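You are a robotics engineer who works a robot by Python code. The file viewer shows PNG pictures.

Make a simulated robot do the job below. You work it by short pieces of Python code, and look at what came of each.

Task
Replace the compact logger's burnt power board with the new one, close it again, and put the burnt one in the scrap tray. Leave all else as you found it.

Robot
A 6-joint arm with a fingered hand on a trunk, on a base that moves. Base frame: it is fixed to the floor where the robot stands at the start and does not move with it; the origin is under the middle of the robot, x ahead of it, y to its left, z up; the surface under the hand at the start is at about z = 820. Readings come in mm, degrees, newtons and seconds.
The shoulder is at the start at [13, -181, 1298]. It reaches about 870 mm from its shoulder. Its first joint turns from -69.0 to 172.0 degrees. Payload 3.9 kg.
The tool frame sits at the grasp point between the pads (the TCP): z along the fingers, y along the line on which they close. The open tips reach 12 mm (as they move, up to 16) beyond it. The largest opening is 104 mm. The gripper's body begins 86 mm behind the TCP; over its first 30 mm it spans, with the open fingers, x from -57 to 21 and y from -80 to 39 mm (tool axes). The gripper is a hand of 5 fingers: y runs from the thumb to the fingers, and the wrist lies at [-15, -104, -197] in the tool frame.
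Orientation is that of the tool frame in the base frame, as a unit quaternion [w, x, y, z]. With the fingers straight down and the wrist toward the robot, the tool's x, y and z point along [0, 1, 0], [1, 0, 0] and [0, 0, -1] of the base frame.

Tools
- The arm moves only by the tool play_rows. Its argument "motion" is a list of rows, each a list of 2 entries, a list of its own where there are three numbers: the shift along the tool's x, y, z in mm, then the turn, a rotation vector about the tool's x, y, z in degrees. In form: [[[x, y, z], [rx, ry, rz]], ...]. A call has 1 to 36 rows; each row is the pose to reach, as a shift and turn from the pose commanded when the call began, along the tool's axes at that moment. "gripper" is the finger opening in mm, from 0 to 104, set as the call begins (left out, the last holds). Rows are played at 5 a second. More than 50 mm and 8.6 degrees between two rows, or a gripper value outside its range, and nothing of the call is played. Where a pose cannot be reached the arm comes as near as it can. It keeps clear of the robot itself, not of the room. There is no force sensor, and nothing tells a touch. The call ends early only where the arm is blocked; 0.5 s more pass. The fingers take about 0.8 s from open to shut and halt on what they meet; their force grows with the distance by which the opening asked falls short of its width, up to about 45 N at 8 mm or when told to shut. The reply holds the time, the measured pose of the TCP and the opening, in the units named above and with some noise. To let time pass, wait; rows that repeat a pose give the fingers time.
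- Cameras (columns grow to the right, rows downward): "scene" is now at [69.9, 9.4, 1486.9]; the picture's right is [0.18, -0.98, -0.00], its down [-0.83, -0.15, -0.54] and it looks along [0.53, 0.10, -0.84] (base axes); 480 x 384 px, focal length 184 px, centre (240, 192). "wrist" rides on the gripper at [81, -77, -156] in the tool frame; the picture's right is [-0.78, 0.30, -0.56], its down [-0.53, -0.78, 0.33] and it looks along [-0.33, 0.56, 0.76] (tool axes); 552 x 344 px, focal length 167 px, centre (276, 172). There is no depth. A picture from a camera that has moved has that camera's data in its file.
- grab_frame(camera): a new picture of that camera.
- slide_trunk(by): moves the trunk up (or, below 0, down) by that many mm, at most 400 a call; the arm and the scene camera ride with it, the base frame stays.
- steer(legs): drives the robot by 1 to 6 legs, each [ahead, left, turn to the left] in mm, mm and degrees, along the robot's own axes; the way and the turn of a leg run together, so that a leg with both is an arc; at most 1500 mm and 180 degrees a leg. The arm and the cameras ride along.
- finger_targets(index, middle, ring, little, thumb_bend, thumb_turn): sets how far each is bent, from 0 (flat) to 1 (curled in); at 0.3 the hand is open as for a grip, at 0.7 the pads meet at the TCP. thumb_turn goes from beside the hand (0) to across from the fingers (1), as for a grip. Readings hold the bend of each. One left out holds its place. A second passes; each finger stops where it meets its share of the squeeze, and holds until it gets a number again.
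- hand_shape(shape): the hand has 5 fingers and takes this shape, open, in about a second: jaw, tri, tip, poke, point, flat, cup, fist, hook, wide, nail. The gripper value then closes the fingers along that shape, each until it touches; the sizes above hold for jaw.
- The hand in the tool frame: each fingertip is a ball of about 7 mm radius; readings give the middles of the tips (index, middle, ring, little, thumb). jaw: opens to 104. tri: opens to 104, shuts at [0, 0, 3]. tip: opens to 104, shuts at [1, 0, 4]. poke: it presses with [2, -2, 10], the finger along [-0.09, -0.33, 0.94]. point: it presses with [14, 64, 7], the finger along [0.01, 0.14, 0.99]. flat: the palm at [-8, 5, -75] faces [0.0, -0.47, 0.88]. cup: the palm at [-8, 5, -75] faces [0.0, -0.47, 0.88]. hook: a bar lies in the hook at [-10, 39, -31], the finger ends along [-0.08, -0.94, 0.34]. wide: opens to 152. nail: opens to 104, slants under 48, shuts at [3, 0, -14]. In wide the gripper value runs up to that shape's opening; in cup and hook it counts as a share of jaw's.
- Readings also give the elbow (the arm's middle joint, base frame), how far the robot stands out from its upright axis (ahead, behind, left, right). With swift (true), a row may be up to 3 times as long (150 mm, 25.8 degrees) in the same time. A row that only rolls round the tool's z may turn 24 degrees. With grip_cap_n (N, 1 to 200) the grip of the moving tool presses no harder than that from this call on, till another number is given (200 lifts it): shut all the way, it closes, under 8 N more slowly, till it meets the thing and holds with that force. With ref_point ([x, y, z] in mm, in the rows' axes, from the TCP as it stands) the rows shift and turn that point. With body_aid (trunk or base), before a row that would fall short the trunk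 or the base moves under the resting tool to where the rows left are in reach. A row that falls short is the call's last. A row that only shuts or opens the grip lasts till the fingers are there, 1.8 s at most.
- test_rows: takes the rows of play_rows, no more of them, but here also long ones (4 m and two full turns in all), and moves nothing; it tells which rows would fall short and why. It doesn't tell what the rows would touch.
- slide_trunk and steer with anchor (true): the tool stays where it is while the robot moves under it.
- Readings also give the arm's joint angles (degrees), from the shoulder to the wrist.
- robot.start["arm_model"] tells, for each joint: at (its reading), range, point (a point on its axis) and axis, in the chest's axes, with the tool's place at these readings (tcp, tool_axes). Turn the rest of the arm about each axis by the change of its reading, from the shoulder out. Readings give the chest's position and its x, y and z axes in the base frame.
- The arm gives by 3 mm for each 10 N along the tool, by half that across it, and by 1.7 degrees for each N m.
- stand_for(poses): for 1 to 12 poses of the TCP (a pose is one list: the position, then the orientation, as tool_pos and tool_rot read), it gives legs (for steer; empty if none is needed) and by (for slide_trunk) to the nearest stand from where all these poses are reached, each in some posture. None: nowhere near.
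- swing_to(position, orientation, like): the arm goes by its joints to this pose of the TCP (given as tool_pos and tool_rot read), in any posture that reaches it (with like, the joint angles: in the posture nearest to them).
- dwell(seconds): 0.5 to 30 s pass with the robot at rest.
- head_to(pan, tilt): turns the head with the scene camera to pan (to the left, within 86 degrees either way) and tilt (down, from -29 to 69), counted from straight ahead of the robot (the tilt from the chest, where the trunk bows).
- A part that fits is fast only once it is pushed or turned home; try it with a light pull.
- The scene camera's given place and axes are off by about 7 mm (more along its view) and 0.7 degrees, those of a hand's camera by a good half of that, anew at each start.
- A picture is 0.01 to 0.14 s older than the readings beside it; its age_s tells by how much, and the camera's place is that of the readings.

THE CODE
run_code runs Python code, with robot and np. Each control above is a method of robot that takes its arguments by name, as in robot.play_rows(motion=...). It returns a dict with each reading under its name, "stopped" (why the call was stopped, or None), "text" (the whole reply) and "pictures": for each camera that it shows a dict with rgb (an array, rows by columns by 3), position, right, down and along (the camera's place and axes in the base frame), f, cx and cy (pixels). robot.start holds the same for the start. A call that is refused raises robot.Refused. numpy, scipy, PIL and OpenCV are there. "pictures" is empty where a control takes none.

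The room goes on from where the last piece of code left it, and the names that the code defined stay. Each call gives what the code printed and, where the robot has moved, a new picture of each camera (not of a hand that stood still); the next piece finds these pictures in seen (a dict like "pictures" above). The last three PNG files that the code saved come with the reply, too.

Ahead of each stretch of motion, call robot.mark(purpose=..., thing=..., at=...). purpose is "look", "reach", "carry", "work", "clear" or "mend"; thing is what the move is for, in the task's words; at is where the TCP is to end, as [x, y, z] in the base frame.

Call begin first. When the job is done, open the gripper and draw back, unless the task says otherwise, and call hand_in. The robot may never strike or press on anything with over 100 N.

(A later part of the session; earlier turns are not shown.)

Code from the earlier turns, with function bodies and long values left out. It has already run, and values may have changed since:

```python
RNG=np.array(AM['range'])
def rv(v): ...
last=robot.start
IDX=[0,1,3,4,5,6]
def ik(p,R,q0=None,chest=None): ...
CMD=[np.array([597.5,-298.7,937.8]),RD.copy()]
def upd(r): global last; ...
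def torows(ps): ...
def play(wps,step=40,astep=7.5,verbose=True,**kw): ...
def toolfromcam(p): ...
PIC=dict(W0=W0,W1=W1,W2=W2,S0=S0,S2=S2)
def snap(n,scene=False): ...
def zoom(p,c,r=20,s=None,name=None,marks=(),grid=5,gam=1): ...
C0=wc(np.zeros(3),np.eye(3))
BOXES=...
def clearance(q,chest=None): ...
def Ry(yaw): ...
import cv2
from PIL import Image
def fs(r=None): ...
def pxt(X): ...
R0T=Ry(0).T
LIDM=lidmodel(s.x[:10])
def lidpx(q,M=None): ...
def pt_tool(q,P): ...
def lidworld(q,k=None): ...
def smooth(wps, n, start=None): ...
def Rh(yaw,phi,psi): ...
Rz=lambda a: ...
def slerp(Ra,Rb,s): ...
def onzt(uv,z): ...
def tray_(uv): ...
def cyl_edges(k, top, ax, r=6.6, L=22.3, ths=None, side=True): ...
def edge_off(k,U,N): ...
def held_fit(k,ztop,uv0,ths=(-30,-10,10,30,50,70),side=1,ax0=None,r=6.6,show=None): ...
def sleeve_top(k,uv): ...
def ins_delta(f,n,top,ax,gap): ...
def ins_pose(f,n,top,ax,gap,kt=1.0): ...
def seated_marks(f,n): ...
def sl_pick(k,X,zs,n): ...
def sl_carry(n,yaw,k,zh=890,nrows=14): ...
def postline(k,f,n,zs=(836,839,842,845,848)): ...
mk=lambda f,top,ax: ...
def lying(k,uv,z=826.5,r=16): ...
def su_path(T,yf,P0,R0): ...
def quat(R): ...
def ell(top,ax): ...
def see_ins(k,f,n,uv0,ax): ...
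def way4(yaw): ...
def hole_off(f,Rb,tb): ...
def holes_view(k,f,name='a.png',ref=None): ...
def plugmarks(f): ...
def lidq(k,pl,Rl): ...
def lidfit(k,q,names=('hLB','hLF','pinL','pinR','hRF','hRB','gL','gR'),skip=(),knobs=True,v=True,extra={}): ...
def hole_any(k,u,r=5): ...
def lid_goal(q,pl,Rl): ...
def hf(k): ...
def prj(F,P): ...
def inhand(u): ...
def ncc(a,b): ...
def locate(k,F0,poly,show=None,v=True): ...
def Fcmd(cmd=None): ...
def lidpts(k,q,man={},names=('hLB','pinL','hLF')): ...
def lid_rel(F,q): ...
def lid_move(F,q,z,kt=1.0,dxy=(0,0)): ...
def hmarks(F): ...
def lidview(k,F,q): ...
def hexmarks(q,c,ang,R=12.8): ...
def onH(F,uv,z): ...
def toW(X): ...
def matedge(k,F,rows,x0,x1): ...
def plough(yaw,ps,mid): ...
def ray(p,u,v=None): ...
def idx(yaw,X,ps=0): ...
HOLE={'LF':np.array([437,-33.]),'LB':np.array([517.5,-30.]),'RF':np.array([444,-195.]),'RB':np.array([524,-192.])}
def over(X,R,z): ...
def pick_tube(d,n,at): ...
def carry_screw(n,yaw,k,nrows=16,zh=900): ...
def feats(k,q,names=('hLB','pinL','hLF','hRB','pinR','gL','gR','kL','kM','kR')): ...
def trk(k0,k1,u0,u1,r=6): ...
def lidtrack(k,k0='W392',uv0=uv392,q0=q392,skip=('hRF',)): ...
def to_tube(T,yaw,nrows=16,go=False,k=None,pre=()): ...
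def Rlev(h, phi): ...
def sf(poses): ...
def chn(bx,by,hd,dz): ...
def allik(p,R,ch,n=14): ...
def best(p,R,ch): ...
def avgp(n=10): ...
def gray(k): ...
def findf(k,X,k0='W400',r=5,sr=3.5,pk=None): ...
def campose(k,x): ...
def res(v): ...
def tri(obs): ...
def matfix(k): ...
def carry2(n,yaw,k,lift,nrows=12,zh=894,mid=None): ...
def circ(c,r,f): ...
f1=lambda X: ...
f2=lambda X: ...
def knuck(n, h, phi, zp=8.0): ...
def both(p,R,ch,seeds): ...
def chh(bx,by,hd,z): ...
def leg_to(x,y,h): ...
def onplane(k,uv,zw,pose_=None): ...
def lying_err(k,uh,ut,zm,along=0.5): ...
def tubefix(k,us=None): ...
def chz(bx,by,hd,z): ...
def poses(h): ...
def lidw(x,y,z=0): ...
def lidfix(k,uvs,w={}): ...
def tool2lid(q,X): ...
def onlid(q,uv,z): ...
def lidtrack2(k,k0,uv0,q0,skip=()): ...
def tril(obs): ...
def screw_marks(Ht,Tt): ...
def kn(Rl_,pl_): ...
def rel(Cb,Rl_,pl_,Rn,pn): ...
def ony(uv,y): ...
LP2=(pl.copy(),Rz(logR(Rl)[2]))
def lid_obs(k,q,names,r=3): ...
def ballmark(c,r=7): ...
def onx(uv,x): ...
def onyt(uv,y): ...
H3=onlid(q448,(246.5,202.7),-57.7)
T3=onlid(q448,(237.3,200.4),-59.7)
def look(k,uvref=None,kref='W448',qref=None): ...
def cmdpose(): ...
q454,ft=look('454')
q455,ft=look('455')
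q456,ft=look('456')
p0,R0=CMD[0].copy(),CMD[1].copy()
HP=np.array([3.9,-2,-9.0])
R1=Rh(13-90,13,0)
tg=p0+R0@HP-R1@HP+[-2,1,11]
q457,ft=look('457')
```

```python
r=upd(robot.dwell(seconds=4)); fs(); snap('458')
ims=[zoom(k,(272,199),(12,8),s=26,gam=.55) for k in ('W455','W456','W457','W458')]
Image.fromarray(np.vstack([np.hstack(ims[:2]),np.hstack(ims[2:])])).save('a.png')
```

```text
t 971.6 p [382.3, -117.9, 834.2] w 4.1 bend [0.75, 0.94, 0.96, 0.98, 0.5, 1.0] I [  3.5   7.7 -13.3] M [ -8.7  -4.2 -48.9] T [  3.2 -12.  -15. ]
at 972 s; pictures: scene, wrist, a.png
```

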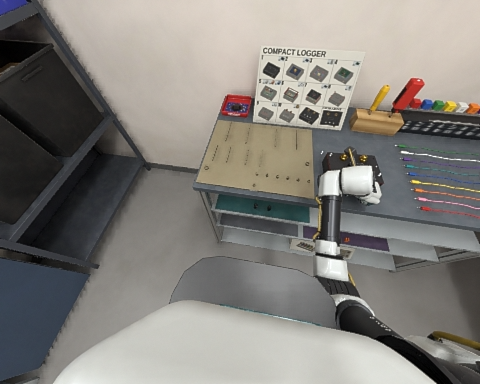

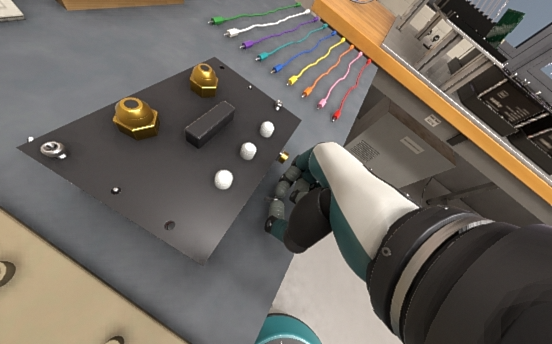

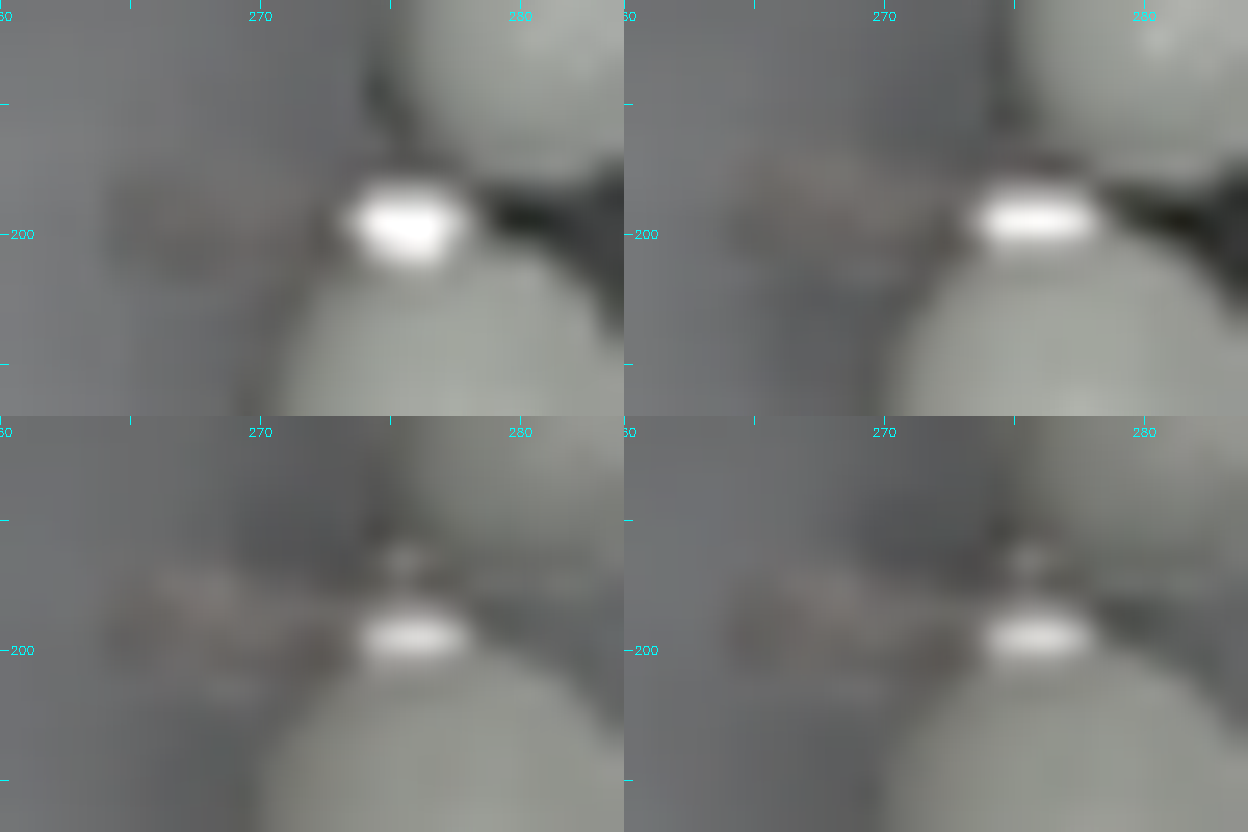

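```python
for k,q,h,t_ in (('454',q454,(276.3,198.6),(264.2,199.0)),('455',q455,(275.7,199.3),(264.2,199.6))):
    Hh=onlid(q,h,-56.2); Tt=onlid(q,t_,-58.2); Ht_,Tt_=pt_tool(q,Hh),pt_tool(q,Tt); a=(Tt_-Ht_); L=np.linalg.norm(a); a/=L
    print(k,Ht_,Tt_,round(L,1),a,'alpha',np.degrees(np.arctan2(a[0],a[2])).round(0),'skew',np.degrees(np.arcsin(a[1])).round(0))
print(onyt((275.8,199.3),-2.2),[onyt((264.2,198.8),y).round(1) for y in (-3,-4,-5,-6,-7)])
print(BOXES); print(RNG)
```

```text
454 [ 4.09 -0.91 -9.56] [14.99 -5.91 -3.12] 13.6 [ 0.8  -0.37  0.47] alpha 59.0 skew -22.0
455 [ 4.17 -1.7  -8.87] [14.54 -6.33 -2.67] 12.9 [ 0.8  -0.36  0.48] alpha 59.0 skew -21.0
[ 4.61 -2.2  -9.97] [array([12.6, -3. ,  2.6]), array([13.5, -4. ,  0.5]), array([14.4, -5. , -1.6]), array([15.3, -6. , -3.7]), array([16.2, -7. , -5.8])]
{'bench': ([320, -1000, 700], [930, 485, 826]), 'logger': ([402, -205, 820], [545, -12, 884]), 'block': ([750, -357, 820], [832, -165, 889]), 'yellow': ([780, -235, 880], [812, -203, 1016]), 'wall': ([925, -1000, 0], [1200, 1000, 2000])}
[[ -66.  170.]
 [ -23.  147.]
 [   0.    0.]
 [   2.  144.]
 [-164.  164.]
 [-115.  115.]
 [-172.  172.]]
at 972 s; pictures: none, as the robot has not moved
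```

```python
SH=np.array([4.3,-2.0,-9.3]); ST=np.array([14.8,-5.5,-2.7]); sa=(ST-SH)/np.linalg.norm(ST-SH)
def Rd(d,yaw):
    # tool vector d points straight down; yaw as for Ry
    d=np.array(d,float); d/=np.linalg.norm(d); ax=np.cross(d,[0,0,1]); s=np.linalg.norm(ax)
    return Ry(yaw)@rv(ax/s*np.degrees(np.arctan2(s,d[2]))) if s>1e-9 else Ry(yaw)
HS=[((3.5,7.7,-13.3),7.5),((3.2,-12,-15),8.5),((6,20,-24),8.5),((7,27,-33),9),((8,34,-43),9.5),((9,27,-64),11),((10,19,-85),16),((4,-22,-19),9),((4,-33,-23),10),((3,-38,-40),10),((2,-45,-60),17),((0,-45,-85),22),((-10,23,-30),9),((-27,22,-35),10),((-43,17,-46),9),((-15,-10,-100),40)]
def handclr(p,R):
    best=(1e9,'')
    for c,r in HS:
        X=Rz(-2.9)@(p+R@np.array(c,float)-np.array([475.6,-113.5,881.5]))
        def box(lo,hi): return np.linalg.norm(np.maximum(0,np.maximum(np.array(lo)-X,X-np.array(hi))))
        def cyl(x,y,rr,h): return np.hypot(max(0,np.hypot(X[0]-x,X[1]-y)-rr),max(0,X[2]-h))
        D={'lid':box((-65,-90,-62),(65,90,0)),'handle':box((-8,-27,0),(8,27,14)),'kL':cyl(-40.6,36,6.5,12),'kM':cyl(-40.6,0,6.5,12),'kR':cyl(-40.6,-36,6.5,12),'gL':cyl(36,36,12,24),'gR':cyl(36,-36,12,24),'sLB':cyl(48,81,4,9),'sRF':cyl(-32.3,-81,4,9),'pL':cyl(8,81,2,2),'pR':cyl(8,-81,2,2),'conn':box((-78,-62,-46),(-64,-42,-26)),'bench':X[2]+61.7}
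        for n,v in D.items():
            if v-r<best[0]: best=(round(float(v-r),1),n,c)
    return best
dd=np.array([0.66,-0.1,0.745]); print('tilt',np.degrees(np.arccos(dd@sa/np.linalg.norm(dd))))
qc=np.array(last['joint angles'],float); ch0=(np.array(last['chest position'],float),np.array(last['chest axes'],float).T)
seeds=[qc,[30,20,0,70,-60,-100,40],[30,30,0,60,60,90,-60],[40,40,0,60,0,-100,0],[20,60,0,80,-90,-60,0]]
for n in ('LF','RB'):
    Hh=np.r_[HOLE[n],881.5-5]
    for yaw in range(-90,131,15):
        R=Rd(dd,yaw); p=Hh-R@ST
        print(n,yaw,both(p,R,ch0,seeds),handclr(p,R)[:2])
```

```text
tilt 18.878982704634783
LF -90 None (2.7, 'lid')
LF -75 (2, [60, -4, 35, 122, 113, -130], 54) (2.7, 'lid')
LF -60 (11, [49, -12, 36, -64, -100, 53], 55) (2.7, 'lid')
LF -45 (9, [39, -14, 53, -69, -90, 38], 57) (2.7, 'lid')
LF -30 (8, [30, -15, 67, -68, -79, 24], 58) (2.7, 'lid')
LF -15 (8, [24, -15, 78, -63, -67, 9], 58) (2.7, 'lid')
LF 0 (9, [19, -14, 88, -50, -59, -8], 57) (2.7, 'lid')
LF 15 (12, [15, -11, 96, -32, -55, -28], 55) (2.7, 'lid')
LF 30 (17, [13, -6, 103, -11, -57, -46], 54) (2.7, 'lid')
LF 45 (25, [12, 2, 107, 10, -60, -59], 54) (2.7, 'lid')
LF 60 (38, [13, 28, 91, -126, 50, 99], 55) (2.7, 'lid')
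LF 75 (52, [17, 29, 82, -109, 57, 76], 55) (2.2, 'kL')
LF 90 (46, [22, 29, 72, -100, 69, 59], 54) (-0.9, 'kL')
LF 105 (31, [30, 28, 60, -99, 84, 44], 53) (1.4, 'kL')
LF 120 (18, [40, 26, 45, -103, 97, 29], 47) (2.7, 'lid')
RB -90 None (1.5, 'gR')
RB -75 None (-4.0, 'gR')
RB -60 None (-6.7, 'gR')
RB -45 None (-6.7, 'gR')
RB -30 (27, [50, 4, 34, -55, -64, 31], 28) (-3.9, 'gR')
RB -15 (28, [41, 5, 51, -45, -56, 12], 28) (2.7, 'lid')
RB 0 (31, [35, 8, 63, -30, -50, -7], 28) (2.7, 'lid')
RB 15 (35, [31, 12, 72, -10, -47, -27], 28) (2.7, 'lid')
RB 30 (40, [29, 17, 77, 13, -47, -48], 32) (2.7, 'lid')
RB 45 (46, [30, 23, 77, 37, -50, -69], 40) (2.7, 'lid')
RB 60 (51, [34, 28, 71, 58, -56, -90], 44) (-1.5, 'gR')
RB 75 (47, [42, 31, 57, 72, -68, -112], 47) (-6.0, 'gR')
RB 90 None (-4.9, 'gR')
RB 105 None (1.3, 'gR')
RB 120 None (2.7, 'lid')
at 972 s; pictures: none, as the robot has not moved
```

```python
def tolid(X): return Rz(-2.9)@(np.array(X,float)-np.array([475.6,-113.5,881.5]))
Hh=np.r_[HOLE['RB'],881.5]
for yaw in (-15,0,15,30,45):
    R=Rd(dd,yaw); p=Hh-R@ST; cam=tolid(p+R@C0['position']); h=tolid(Hh); v=cam-h
    ts=np.linspace(0,1,200)[:,None]; P=h+ts*v
    dg=np.min(np.hypot(np.maximum(0,np.hypot(P[:,0]-36,P[:,1]+36)-12),np.maximum(0,P[:,2]-24)))
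    print(yaw,cam.round(0),'elev',np.degrees(np.arcsin(v[2]/np.linalg.norm(v))).round(0),'gland miss',dg.round(1),'screw dir',(R@sa).round(2))
RI=Rd(dd,22); pI=np.r_[HOLE['RB'],881.5+9]-RI@ST; print(pI)
p0,R0=CMD[0].copy(),CMD[1].copy()
Rm1=Rh(-70,12,0)
wp=[(p0+[-2,-3,25],slerp(R0,Rm1,.5)),(np.array([388,-140,905.]),slerp(Rm1,RI,.12)),(np.array([425,-185,925.]),slerp(Rm1,RI,.45)),(np.array([485,-205,918.]),slerp(Rm1,RI,.85)),(pI+[-5,-3,8],RI),(pI,RI)]
sm=smooth(wp,22)
q=qc.copy()
for a,b,_ in sm:
    q,e=ik(a,b,q); print(a.round(0),round(e,1),q[IDX].round(0),clearance(q),handclr(a,b)[:2])
print(robot.test_rows(motion=torows([(a,b) for a,b,_ in sm]))['text'].split('\n')[0])
```

```text
-15 [10. 93. 66.] elev 20.0 gland miss 0.0 screw dir [-0.11  0.3  -0.95]
0 [-34.  78.  66.] elev 20.0 gland miss 0.0 screw dir [-0.19  0.26 -0.95]
15 [-72.  51.  66.] elev 20.0 gland miss 9.5 screw dir [-0.25  0.21 -0.95]
30 [-102.   16.   66.] elev 20.0 gland miss 19.5 screw dir [-0.29  0.13 -0.95]
45 [-122.  -26.   66.] elev 20.0 gland miss 27.4 screw dir [-0.32  0.05 -0.95]
[ 537.04 -201.97  898.8 ]
[ 381. -119.  840.] 0.0 [ 15.   1.  95. -32. -87.  76.] (49, 'logger', 13) (15.8, 'lid')
[ 380. -120.  850.] 0.0 [ 15.   2.  97. -31. -88.  74.] (57, 'logger', 13) (16.5, 'lid')
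[ 380. -123.  862.] 0.0 [ 16.   2.  99. -30. -89.  70.] (66, 'logger', 13) (17.0, 'lid')
[ 382. -127.  873.] 0.0 [ 16.   3. 100. -29. -89.  66.] (73, 'logger', 13) (18.9, 'lid')
[ 384. -132.  885.] 0.0 [ 17.   4. 101. -28. -89.  62.] (83, 'logger', 13) (21.8, 'lid')
[ 387. -138.  899.] 0.0 [ 18.   5. 102. -27. -90.  57.] (94, 'logger', 13) (30.2, 'lid')
[ 392. -145.  907.] 0.0 [ 18.   6. 102. -26. -88.  51.] (100, 'logger', 13) (35.4, 'lid')
[ 400. -155.  911.] 0.0 [ 19.   8. 102. -25. -85.  45.] (101, 'logger', 13) (33.5, 'kR')
[ 408. -164.  916.] 0.0 [ 19.   9. 101. -23. -82.  38.] (103, 'logger', 13) (34.3, 'kR')
[ 416. -174.  920.] 0.0 [ 19.  11. 100. -21. -79.  32.] (105, 'logger', 13) (37.3, 'kR')
[ 424. -184.  925.] 0.0 [ 20.  13. 100. -19. -76.  25.] (108, 'logger', 13) (40.0, 'kR')
[ 436. -189.  924.] 0.0 [ 20.  13.  98. -17. -72.  18.] (105, 'logger', 13) (37.3, 'kR')
[ 448. -193.  922.] 0.0 [ 21.  14.  96. -15. -68.  10.] (102, 'logger', 13) (35.4, 'sRF')
[ 459. -196.  921.] 0.0 [ 21.  15.  95. -13. -65.   2.] (99, 'logger', 13) (31.6, 'sRF')
[ 470. -200.  920.] 0.0 [ 22.  15.  93. -10. -62.  -5.] (91, 'logger', 14) (29.8, 'sRF')
[ 480. -203.  919.] 0.0 [ 23.  16.  91.  -7. -59. -13.] (83, 'logger', 14) (28.4, 'sRF')
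[ 493. -205.  916.] 0.0 [ 24.  16.  89.  -4. -57. -20.] (75, 'logger', 14) (26.2, 'sRF')
[ 505. -205.  913.] 0.0 [ 26.  16.  86.  -2. -55. -25.] (67, 'logger', 14) (25.7, 'gR')
[ 517. -205.  910.] 0.0 [ 28.  16.  83.  -1. -53. -30.] (60, 'logger', 14) (23.7, 'gR')
[ 526. -205.  908.] 0.0 [ 29.  15.  80.   1. -52. -34.] (54, 'logger', 14) (24.2, 'gR')
[ 533. -204.  905.] 0.0 [ 30.  15.  78.   2. -50. -37.] (49, 'logger', 14) (23.1, 'lid')
[ 537. -202.  899.] 0.0 [ 31.  15.  76.   1. -49. -37.] (42, 'logger', 14) (16.7, 'lid')
every row is in reach
at 972 s; pictures: scene, wrist
```

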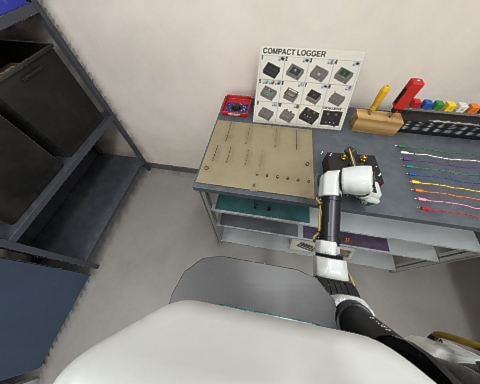

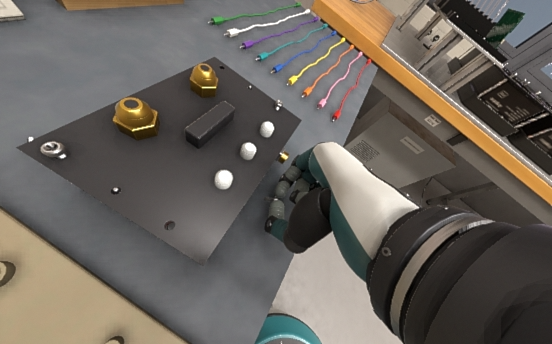

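```python
robot.mark(purpose="carry", thing="screw", at=pI.round(1).tolist())
play(sm,astep=8.4); fs(); snap('459')
q459=lidq('W459',*LP2); U9=lidpx(q459)
zoom('W459',(266,200),(20,16),name='a.png',gam=.7,marks=[U9['hRB']]+screw_marks(SH,ST))
zoom('W459',(276,172),(276,172),name='b.png',gam=.7,marks=list(U9.values()),grid=20)
```

```text
t 976.9 stop None pos [ 537.3 -200.1  899.4] err [0.3 1.9 0.6] rerr [ 0.  -0.1 -0.2] w 4.1 q [30.5, 14.1, 0.0, 77.2, -0.2, -49.6, -36.6]
t 976.9 p [537.3, -200.1, 899.4] w 4.1 bend [0.75, 0.94, 0.96, 0.98, 0.5, 1.0] I [  3.5   7.7 -13.3] M [ -8.7  -4.2 -48.9] T [  3.2 -12.  -15. ]
a.png origin 246 184 scale 31
b.png origin 0 0 scale 2
at 977 s; pictures: scene, wrist, a.png, b.png
```

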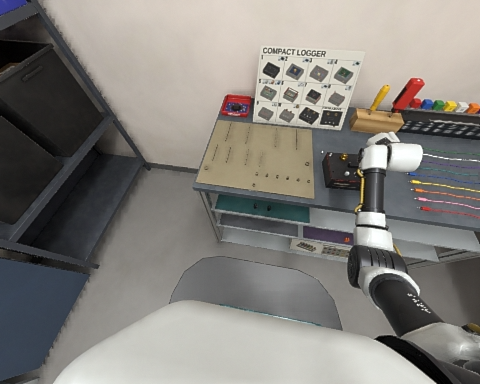

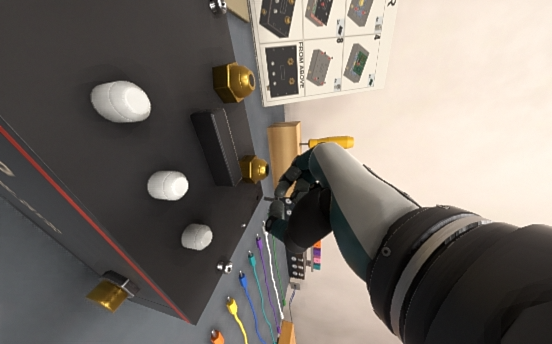

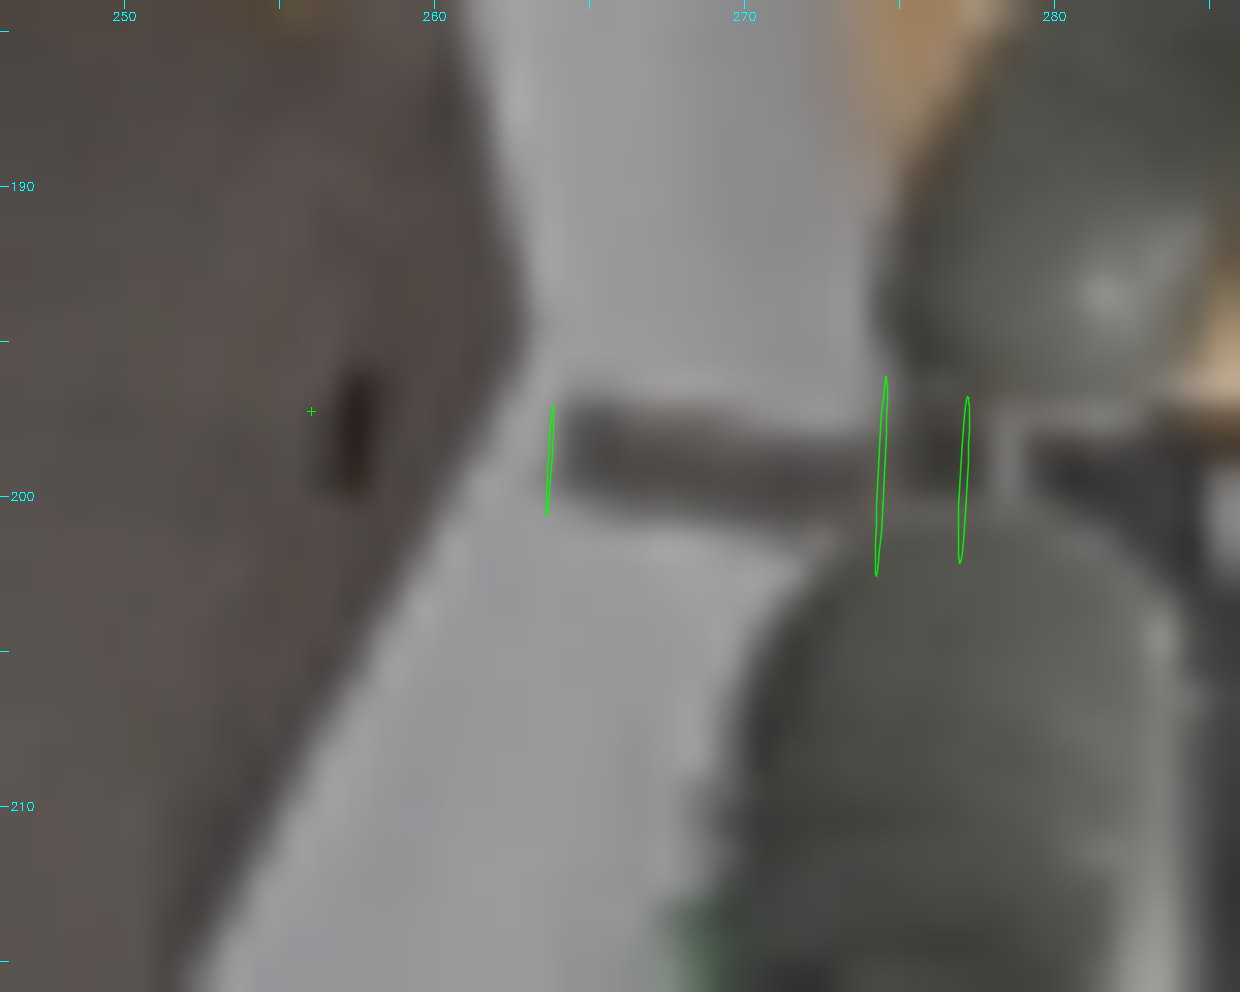

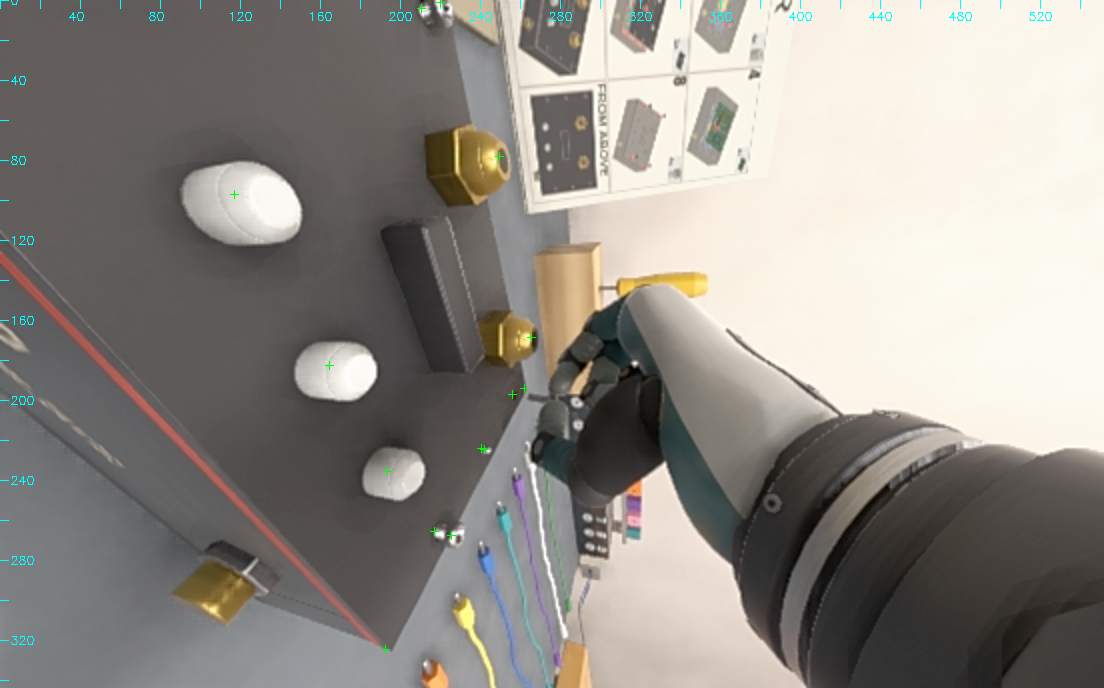

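```python
def tilesof(k,U,names,r=12,s=13,name='a.png',gam=.7):
    tiles=[]
    for n in names:
        c=U[n]; rr=r*(3 if n=='kL' and r>11 else 2 if n[0]=='k' and r>11 else 1); ss=int(round(2*r*s/(2*rr)))
        im=zoom(k,c,rr,s=ss,marks=[c],gam=gam,grid=5 if rr==r else 10); im=cv2.resize(im,(2*r*s,2*r*s)); cv2.putText(im,f'{n} {c[0]:.1f},{c[1]:.1f}',(2,2*r*s-6),0,.55,(255,255,0),1); tiles.append(im)
    while len(tiles)%4: tiles.append(np.zeros_like(tiles[0]))
    Image.fromarray(np.vstack([np.hstack(tiles[i:i+4]) for i in range(0,len(tiles),4)])).save(name)
uv459={'hRB':(257.4,198.0),'pinRt':(243.2,225.2),'gL':(250.8,81.5),'gR':(267.0,169.5),'kL':(121,101.5),'kM':(168,185.5),'kR':(197,237),'cRF':(195.5,324.7)}
q459=lidfix('W459',uv459); lidworld(q459,'W459'); U9=lidpx(q459)
tilesof('W459',U9,['hRB','pinRt','sRF','hRF','gL','gR','kL','kM','kR','cRF','cRB','sLB'])
```

```text
W459 {'hRB': 0.3, 'pinRt': 0.4, 'gL': 1.0, 'gR': 0.5, 'kL': 1.3, 'kM': 0.5, 'kR': 0.8, 'cRF': 0.0} rot [-0.2 -0.1  0.1]
  lid world [ 476.7 -115.4  881.7] [-0.2 -0.1  3. ] corner z {'cLF': 881.2, 'cRF': 881.9, 'cLB': 881.4, 'cRB': 882.1}
at 977 s; pictures: a.png
```

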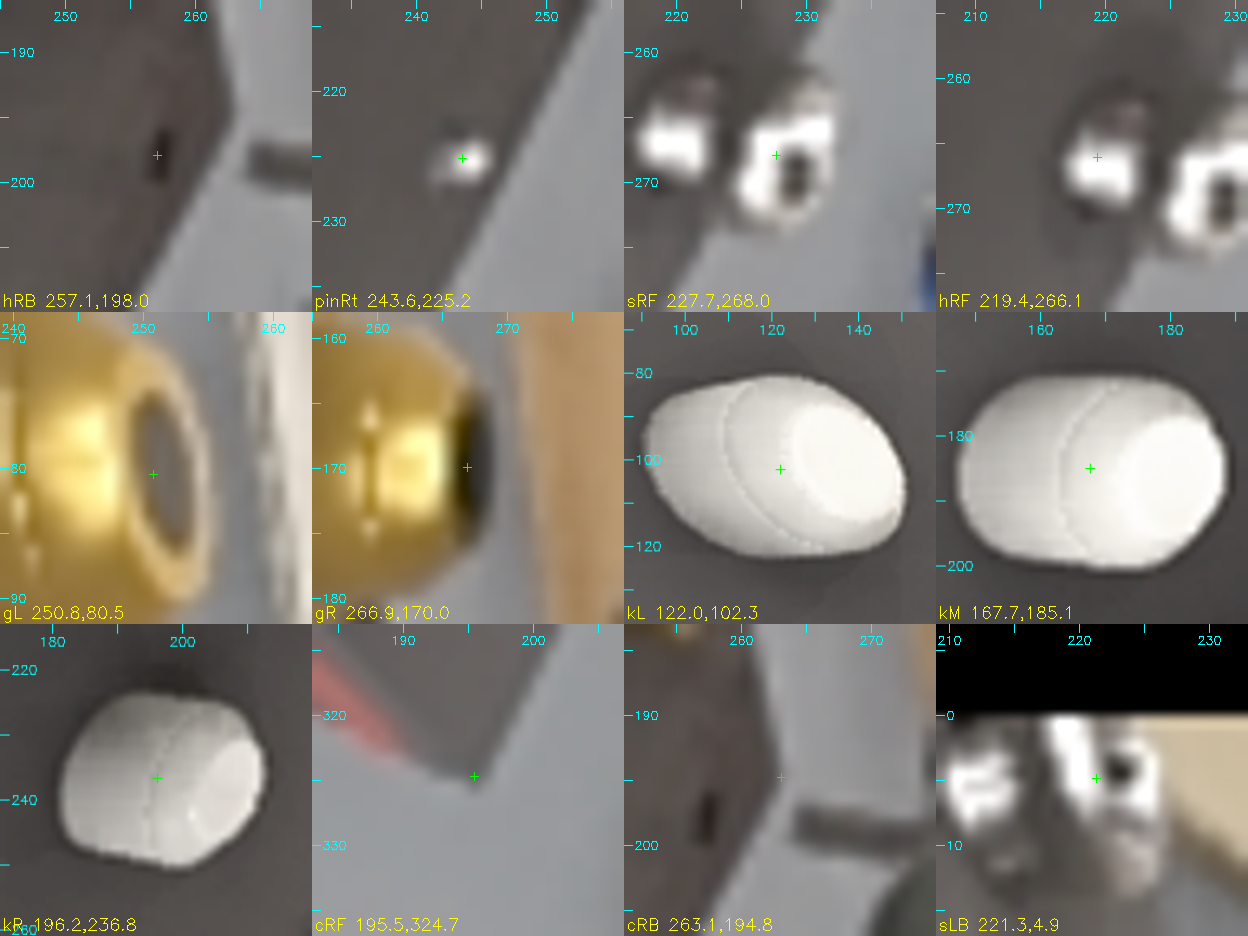

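```python
uv459={'hRB':(257.4,198.0),'pinRt':(243.9,225.4),'gL':(251.7,80.5),'gR':(267.2,170.0),'kL':(122,101.5),'kM':(168,185.7),'kR':(196.8,236.8),'cRF':(195.8,325.6),'cRB':(263.1,194.7),'sRF':(228.2,268.2)}
q459=lidfix('W459',uv459); lidworld(q459,'W459')
def rayt(uv): d=onzt(uv,0)-C0['position']; return d/np.linalg.norm(d)
T455=pt_tool(q455,onlid(q455,(264.2,199.6),-59.7)); T454=pt_tool(q454,onlid(q454,(264.2,199.0),-59.7))
DT=(np.linalg.norm(T455-C0['position'])+np.linalg.norm(T454-C0['position']))/2; print(DT,np.linalg.norm(ST-C0['position']))
DT-=0.5
def tipstate(q,uv,hole='hRB',D=None):
    Tt=C0['position']+rayt(uv)*(D or DT); X=tool2lid(q,Tt)-np.array(LIDM[hole],float); r=tool2lid(q,Tt+rayt(uv))-tool2lid(q,Tt); u=np.r_[r[:2]/np.linalg.norm(r[:2]),0]; v=np.cross([0,0,1],u)
    print('  tip-hole lid',X.round(2),' far',(X@u).round(2),'left',(X@v).round(2),'up',X[2].round(2)); return X,u,v
X,u,v=tipstate(q459,(264.0,198.6))
a_l=tool2lid(q459,ST+sa)-tool2lid(q459,ST); print(a_l)
goal=np.array([0,0,2.6])-u*0.2
d=Rz(2.9)@(goal-X); print(d)
p0,R0=CMD[0].copy(),CMD[1].copy()
robot.mark(purpose="carry", thing="screw", at=(p0+d).round(1).tolist())
play([(p0+d*np.array([s,s,sz]),R0,60) for s,sz in ((.7,.4),(1,.8),(1,1))]); snap('460')
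def trackq(k,kref,uvref,qref,skip=()):
    pt,Rt=toolfromcam(PIC[kref]); plw=pt+Rt@qref[:3]; Rlw=Rt@R0T@rv(qref[3:]); U=lidpx(lidq(k,plw,Rlw)); U0=lidpx(qref); o={}
    for n in uvref:
        if n in skip: continue
        try: c,uu=trk(kref,k,uvref[n],U[n]+np.array(uvref[n])-U0[n],r={'kL':30,'kM':20,'kR':16,'gL':12,'gR':8}.get(n,5))
        except Exception as e: continue
        if c>0.85: o[n]=uu-(np.array(uvref[n])-U0[n])
    return lidfix(k,o)
q460=trackq('W460','W459',uv459,q459,skip=('hRB','cRB')); lidworld(q460,'W460')
def holering(q,n,r=3,z=0):
    t=np.linspace(0,2*np.pi,30); return pxt(np.array([pt_tool(q,np.array(LIDM[n],float)+[r*np.cos(a),r*np.sin(a),z]) for a in t]))
zoom('W460',(267,199),(12,9),name='a.png',gam=.6,marks=[holering(q460,'hRB')])
zoom('W460',(267,199),(12,9),name='b.png',gam=.6)
```

```text
W459 {'hRB': 0.1, 'pinRt': 0.1, 'gL': 0.4, 'gR': 0.2, 'kL': 0.5, 'kM': 0.4, 'kR': 0.4, 'cRF': 0.1, 'cRB': 0.2, 'sRF': 0.2} rot [-0.  -0.1  0.1]
  lid world [ 476.3 -115.2  882.4] [-0.1  0.   3. ] corner z {'cLF': 882.3, 'cRF': 882.5, 'cLB': 882.2, 'cRB': 882.5}
191.73232430930358 190.49750260692883
  tip-hole lid [-0.51  0.37  8.43]  far -0.63 left -0.06 up 8.43
[-0.26  0.19 -0.95]
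[ 0.37 -0.22 -5.83]
t 977.9 stop None pos [ 537.3 -202.3  893.3] err [-0.1 -0.1  0.3] rerr [-0.1 -0.1 -0.3] w 4.1 q [30.4, 14.1, 0.0, 76.1, -0.2, -48.5, -36.6]
W460 {'pinRt': 0.3, 'gR': 0.3, 'kL': 1.0, 'kM': 0.4, 'kR': 0.1, 'cRF': 0.1, 'sRF': 0.0} rot [ 0.2 -0.1  0.2]
  lid world [ 476.1 -113.9  882.2] [0.2 0.2 3.1] corner z {'cLF': 882.6, 'cRF': 882.1, 'cLB': 882.3, 'cRB': 881.8}
a.png origin 255 190 scale 55
b.png origin 255 190 scale 55
at 978 s; pictures: scene, wrist, a.png, b.png
```

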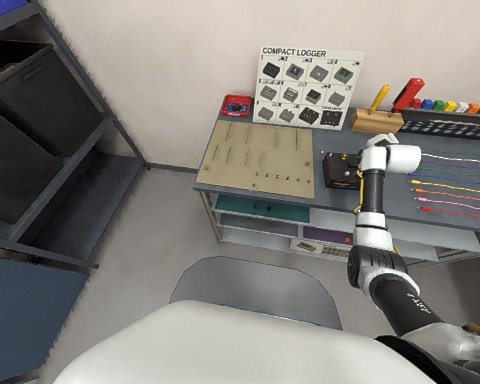

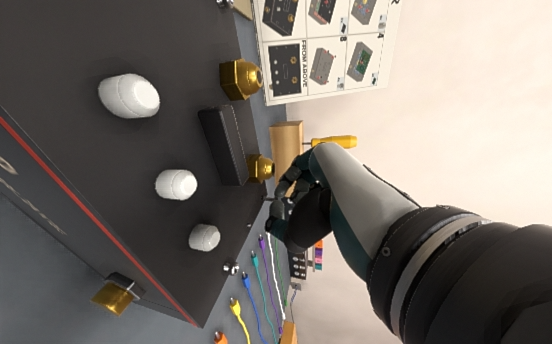

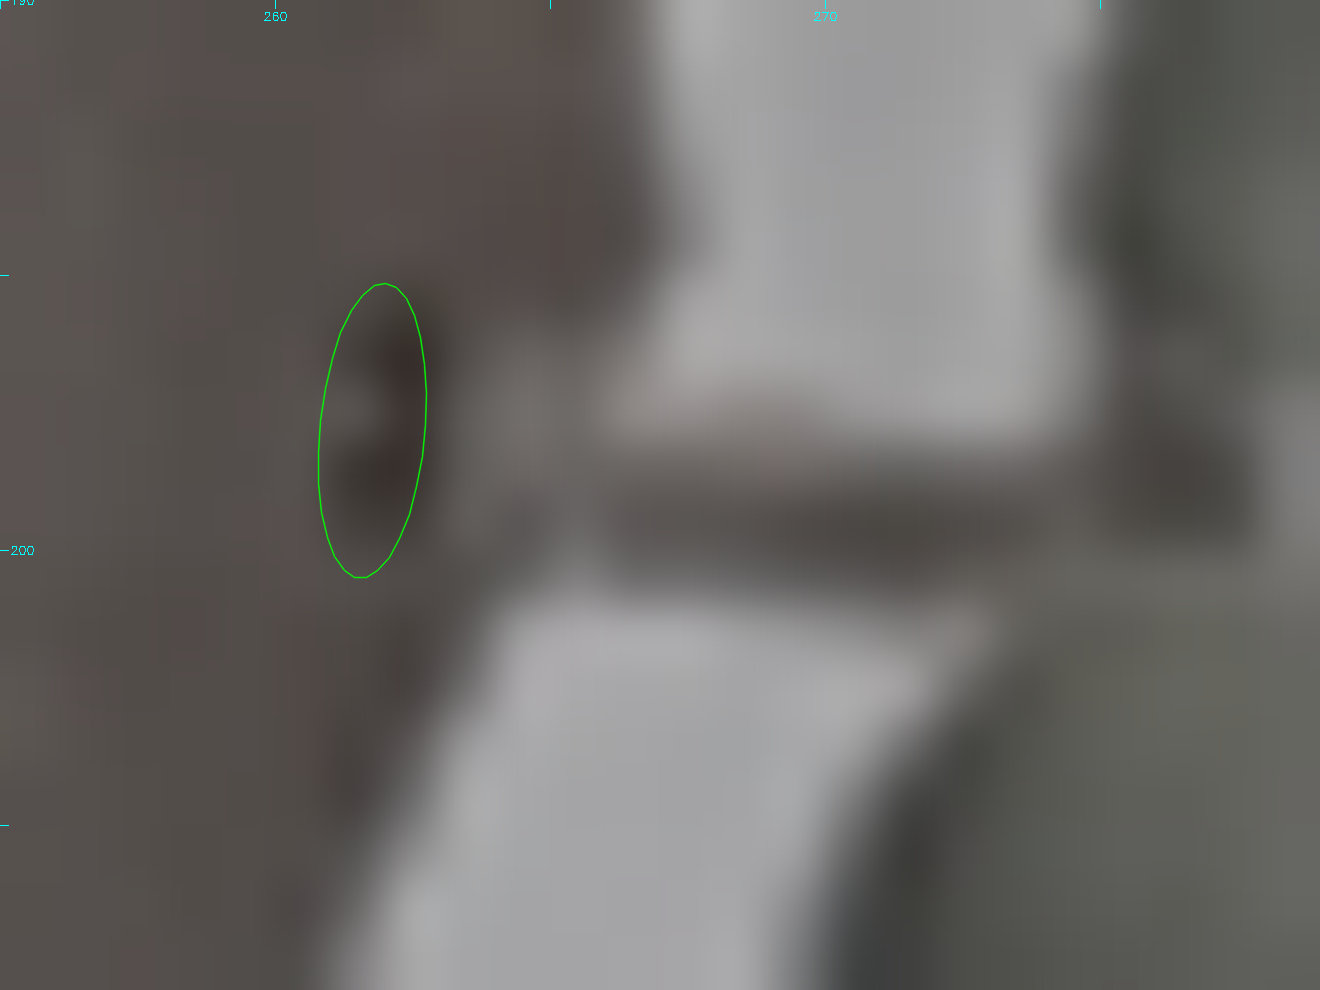

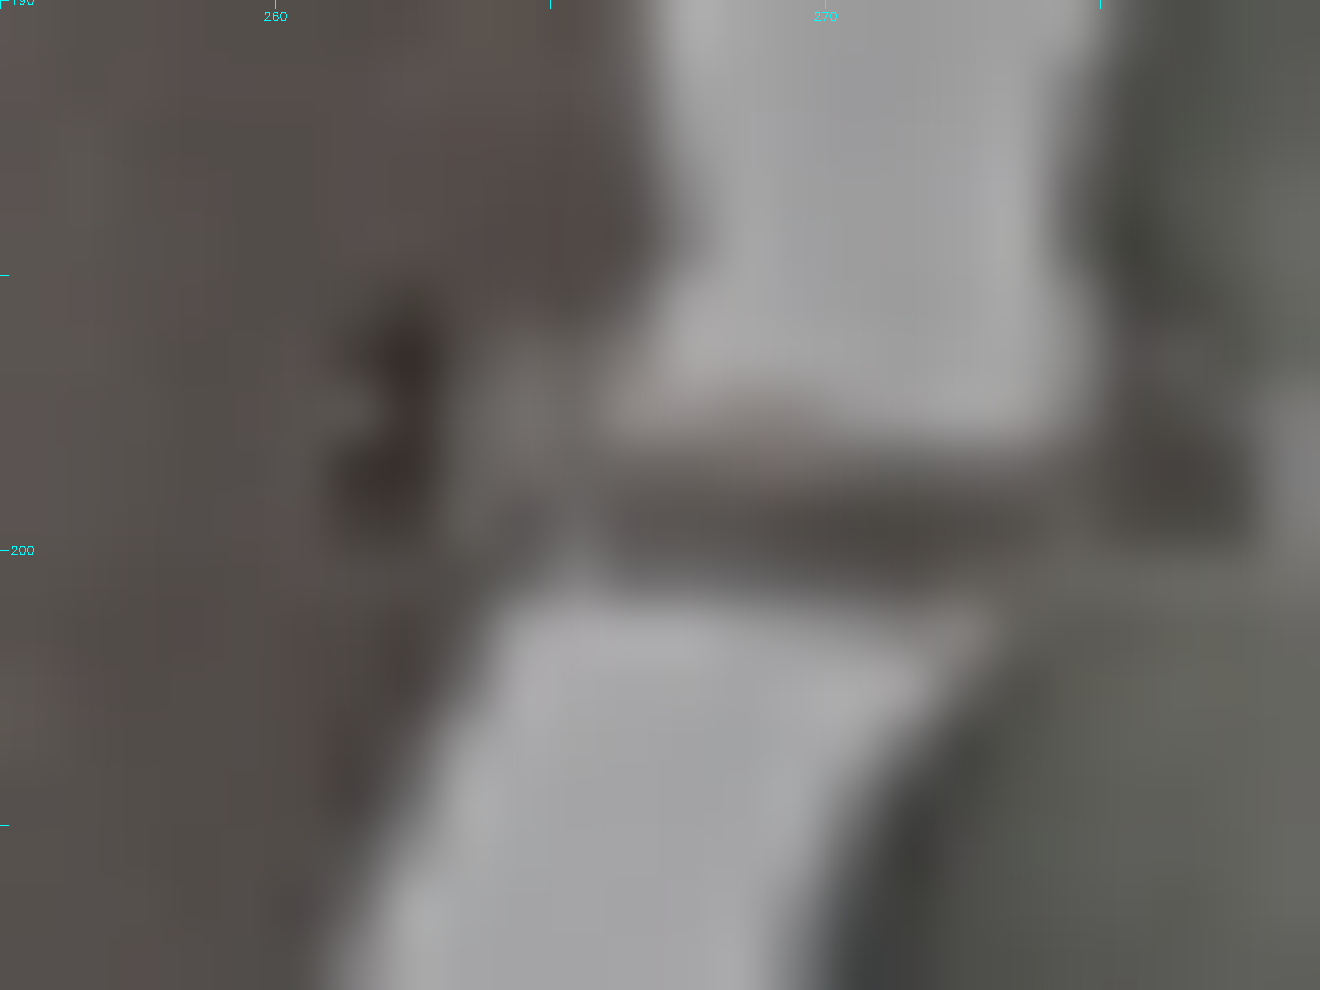

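```python
X,u,v=tipstate(q460,(264.0,198.6)); print(lidpx(q460)['hRB'])
goal=np.array([0,0,-0.8])-u*0.3
d=Rz(2.9)@(goal-X); print(d)
p0,R0=CMD[0].copy(),CMD[1].copy()
robot.mark(purpose="work", thing="screw", at=(p0+d).round(1).tolist())
play([(p0+d*np.array([s,s,sz]),R0,60) for s,sz in ((1,.2),(1,.55),(1,.8),(1,1))]); snap('461'); fs()
q461=trackq('W461','W459',uv459,q459,skip=('hRB','cRB')); lidworld(q461,'W461')
X,u,v=tipstate(q461,(264.0,198.6))
zoom('W461',(269,199),(12,9),name='a.png',gam=.6,marks=[holering(q461,'hRB')])
zoom('W461',(269,199),(12,9),name='b.png',gam=.6)
```

```text
tip-hole lid [-0.14 -0.77  2.6 ]  far 0.4 left -0.67 up 2.6
[261.78 197.82]
[-0.13  0.96 -3.4 ]
t 979.1 stop None pos [ 538.7 -200.5  890.1] err [1.4 0.7 0.5] rerr [-0.1 -0.1 -0.3] w 3.2 q [30.3, 13.8, 0.0, 75.7, -0.5, -48.0, -36.5]
t 979.1 p [538.7, -200.5, 890.1] w 3.2 bend [0.75, 0.94, 0.96, 0.98, 0.5, 1.0] I [  4.5   6.6 -13. ] M [ -8.7  -4.2 -48.9] T [  3.2 -12.  -15. ]
W461 {'pinRt': 0.3, 'gR': 0.0, 'kL': 0.2, 'kM': 0.1, 'kR': 0.6, 'cRF': 0.1, 'sRF': 0.3} rot [ 0.4 -0.   0.2]
  lid world [ 476.1 -114.7  882.8] [0.3 0.3 3.1] corner z {'cLF': 883.6, 'cRF': 882.7, 'cLB': 883.0, 'cRB': 882.1}
  tip-hole lid [ 0.36  0.41 -0.67]  far -0.0 left 0.55 up -0.67
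a.png origin 257 190 scale 55
b.png origin 257 190 scale 55
at 979 s; pictures: scene, wrist, a.png, b.png
```

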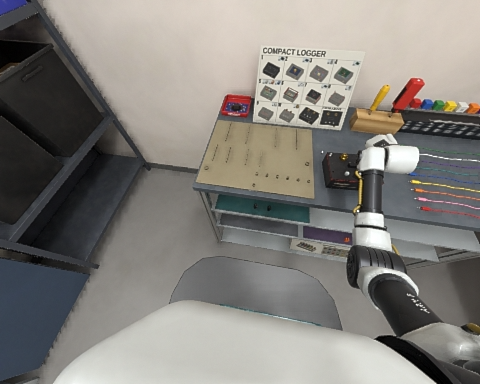

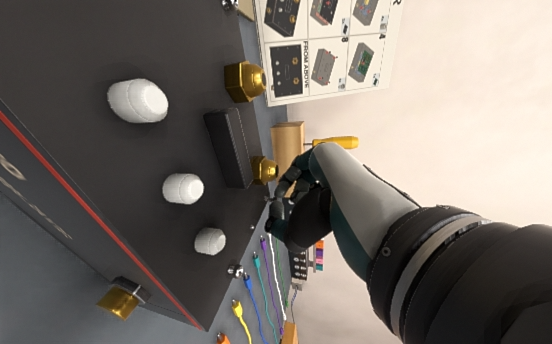

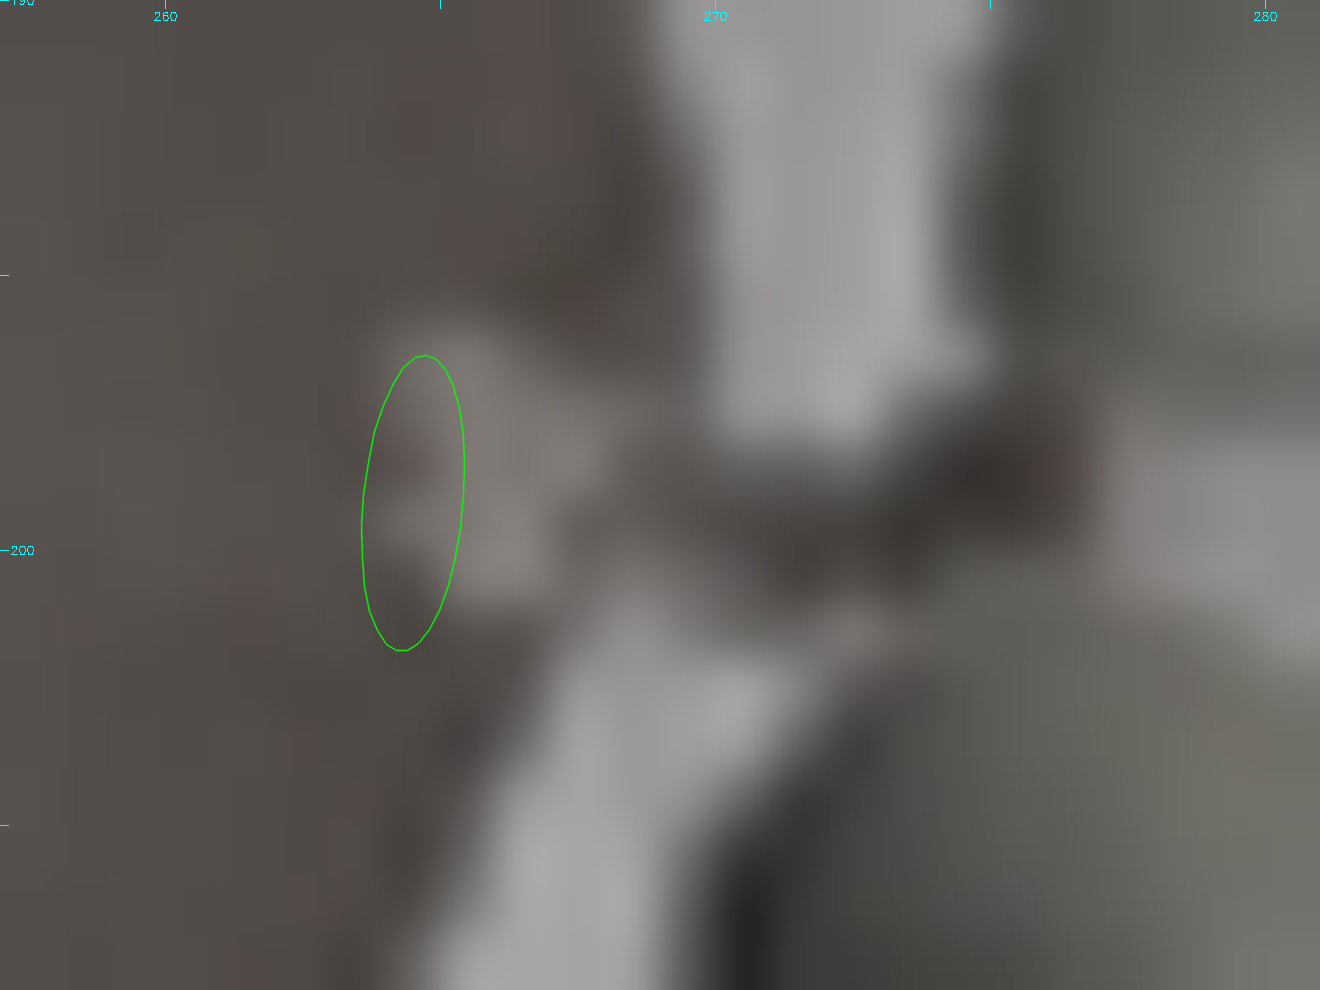

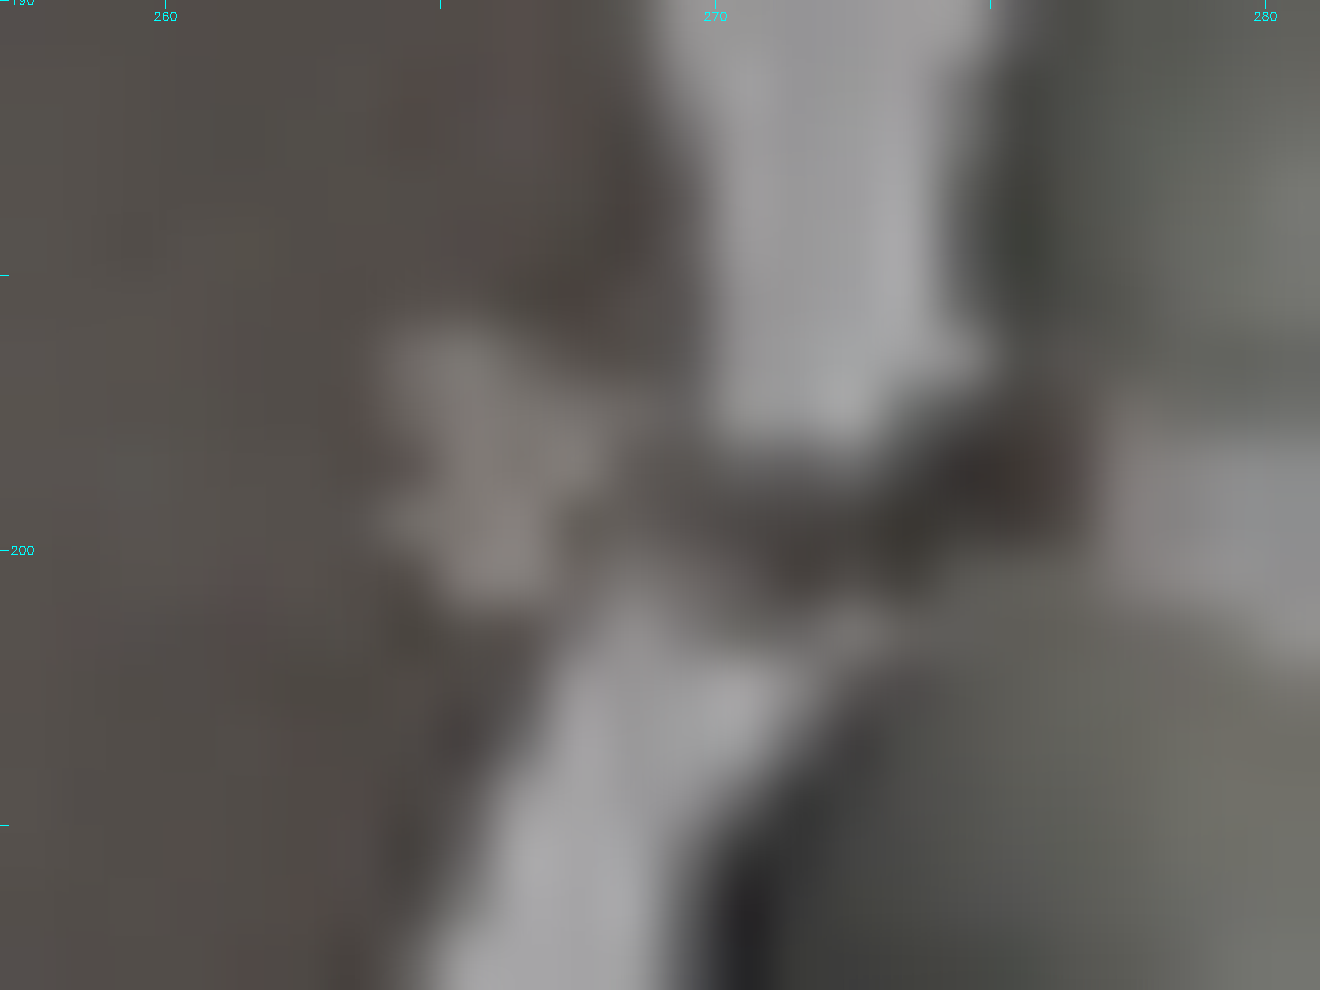

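```python
def enh(k,c,r,s,lo=20,hi=150,marks=()):
    p=dict(PIC[k]); a=np.clip((p['rgb'].astype(float)-lo)/(hi-lo),0,1); p['rgb']=(255*a**.8).astype(np.uint8); return zoom(p,c,r,s=s,marks=marks)
snap('462')
ims=[enh(k,(269,199),(14,10),22,lo=10,hi=110) for k in ('W459','W460','W461','W462')]
Image.fromarray(np.vstack([np.hstack(ims[:2]),np.hstack(ims[2:])])).save('a.png')
np.set_printoptions(linewidth=220)
for k in ('W460','W461'): print(PIC[k]['rgb'][193:205,260:281].mean(2).round().astype(int))
```

```text
[[ 36  37  36  35  34  34  40  87 122 117 114 115 120 125  56  30  38  46  54  60  75]
 [ 36  37  36  34  33  33  38  81 124 119 115 115 121 125  57  26  34  46  56  64  70]
 [ 36  32  25  34  37  36  54 114 127 120 115 113 119 124  81  33  31  41  53  62  69]
 [ 37  26  16  37  53  53  79 124 125 122 119 116 122 122  88  40  42  41  53  60  66]
 [ 39  38  20  45  63  61  90  98  90  90 103 111 119 112  73  35  35  48  72  74  80]
 [ 38  21  19  45  57  56  56  56  60  60  56  55  59  59  45  31  27  38  75  79  79]
 [ 37  26  26  47  44  56  45  42  40  35  31  31  34  38  45  34  32  38  73  79  80]
 [ 37  36  34  37  54  79  63  62  56  48  43  39  46  48  52  52  55  57  65  72  79]
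 [ 33  32  29  47 109 128 129 128 115 106  94  81  78  50  45  47  51  52  56  60  70]
 [ 33  31  29  65 128 129 127 127 123 129 132 113  59  37  44  49  53  53  54  57  60]
 [ 33  28  45 106 129 126 124 123 121 128 117  66  31  37  45  49  51  51  54  56  58]
 [ 33  29  60 127 128 124 124 123 124 126  78  32  29  39  44  48  48  51  54  57  60]]
[[ 35  35  35  36  35  35  35  32  29  49 108 109 114 120  51  25  35  43  53  59  70]
 [ 37  37  35  36  36  34  33  29  29  49 105 109 116 124  49  24  33  44  55  61  69]
 [ 38  36  36  35  39  40  31  29  35  45  97 109 118 123  58  28  33  42  54  61  67]
 [ 38  36  35  38  59  70  53  40  37  47  98 112 123 112  82  37  40  45  52  52  56]
 [ 38  36  35  37  55  74  70  66  56  54  97 105 118  64  39  27  36  60  61  62  65]
 [ 39  37  37  35  45  74  73  75  48  42  52  52  58  32  18  21  34  73  84  92  92]
 [ 39  38  37  40  61  74  81  51  48  40  33  30  28  20  23  24  37  77  87  97  97]
 [ 39  37  38  36  39  73  79  59  69  58  43  28  34  28  42  46  53  75  90  99  98]
 [ 35  34  34  34  29  38  42  68  95  77  60  56  66  50  48  47  50  57  63  77  96]
 [ 35  33  31  31  33  32  44 101 106 111 118  82  44  35  41  47  52  55  58  62  70]
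 [ 34  35  33  32  32  29  61 118 110 116 108  54  26  33  40  47  50  54  59  62  61]
 [ 35  34  33  33  30  43 101 122 112  98  57  23  26  34  39  45  48  54  60  63  63]]
at 979 s; pictures: a.png
```

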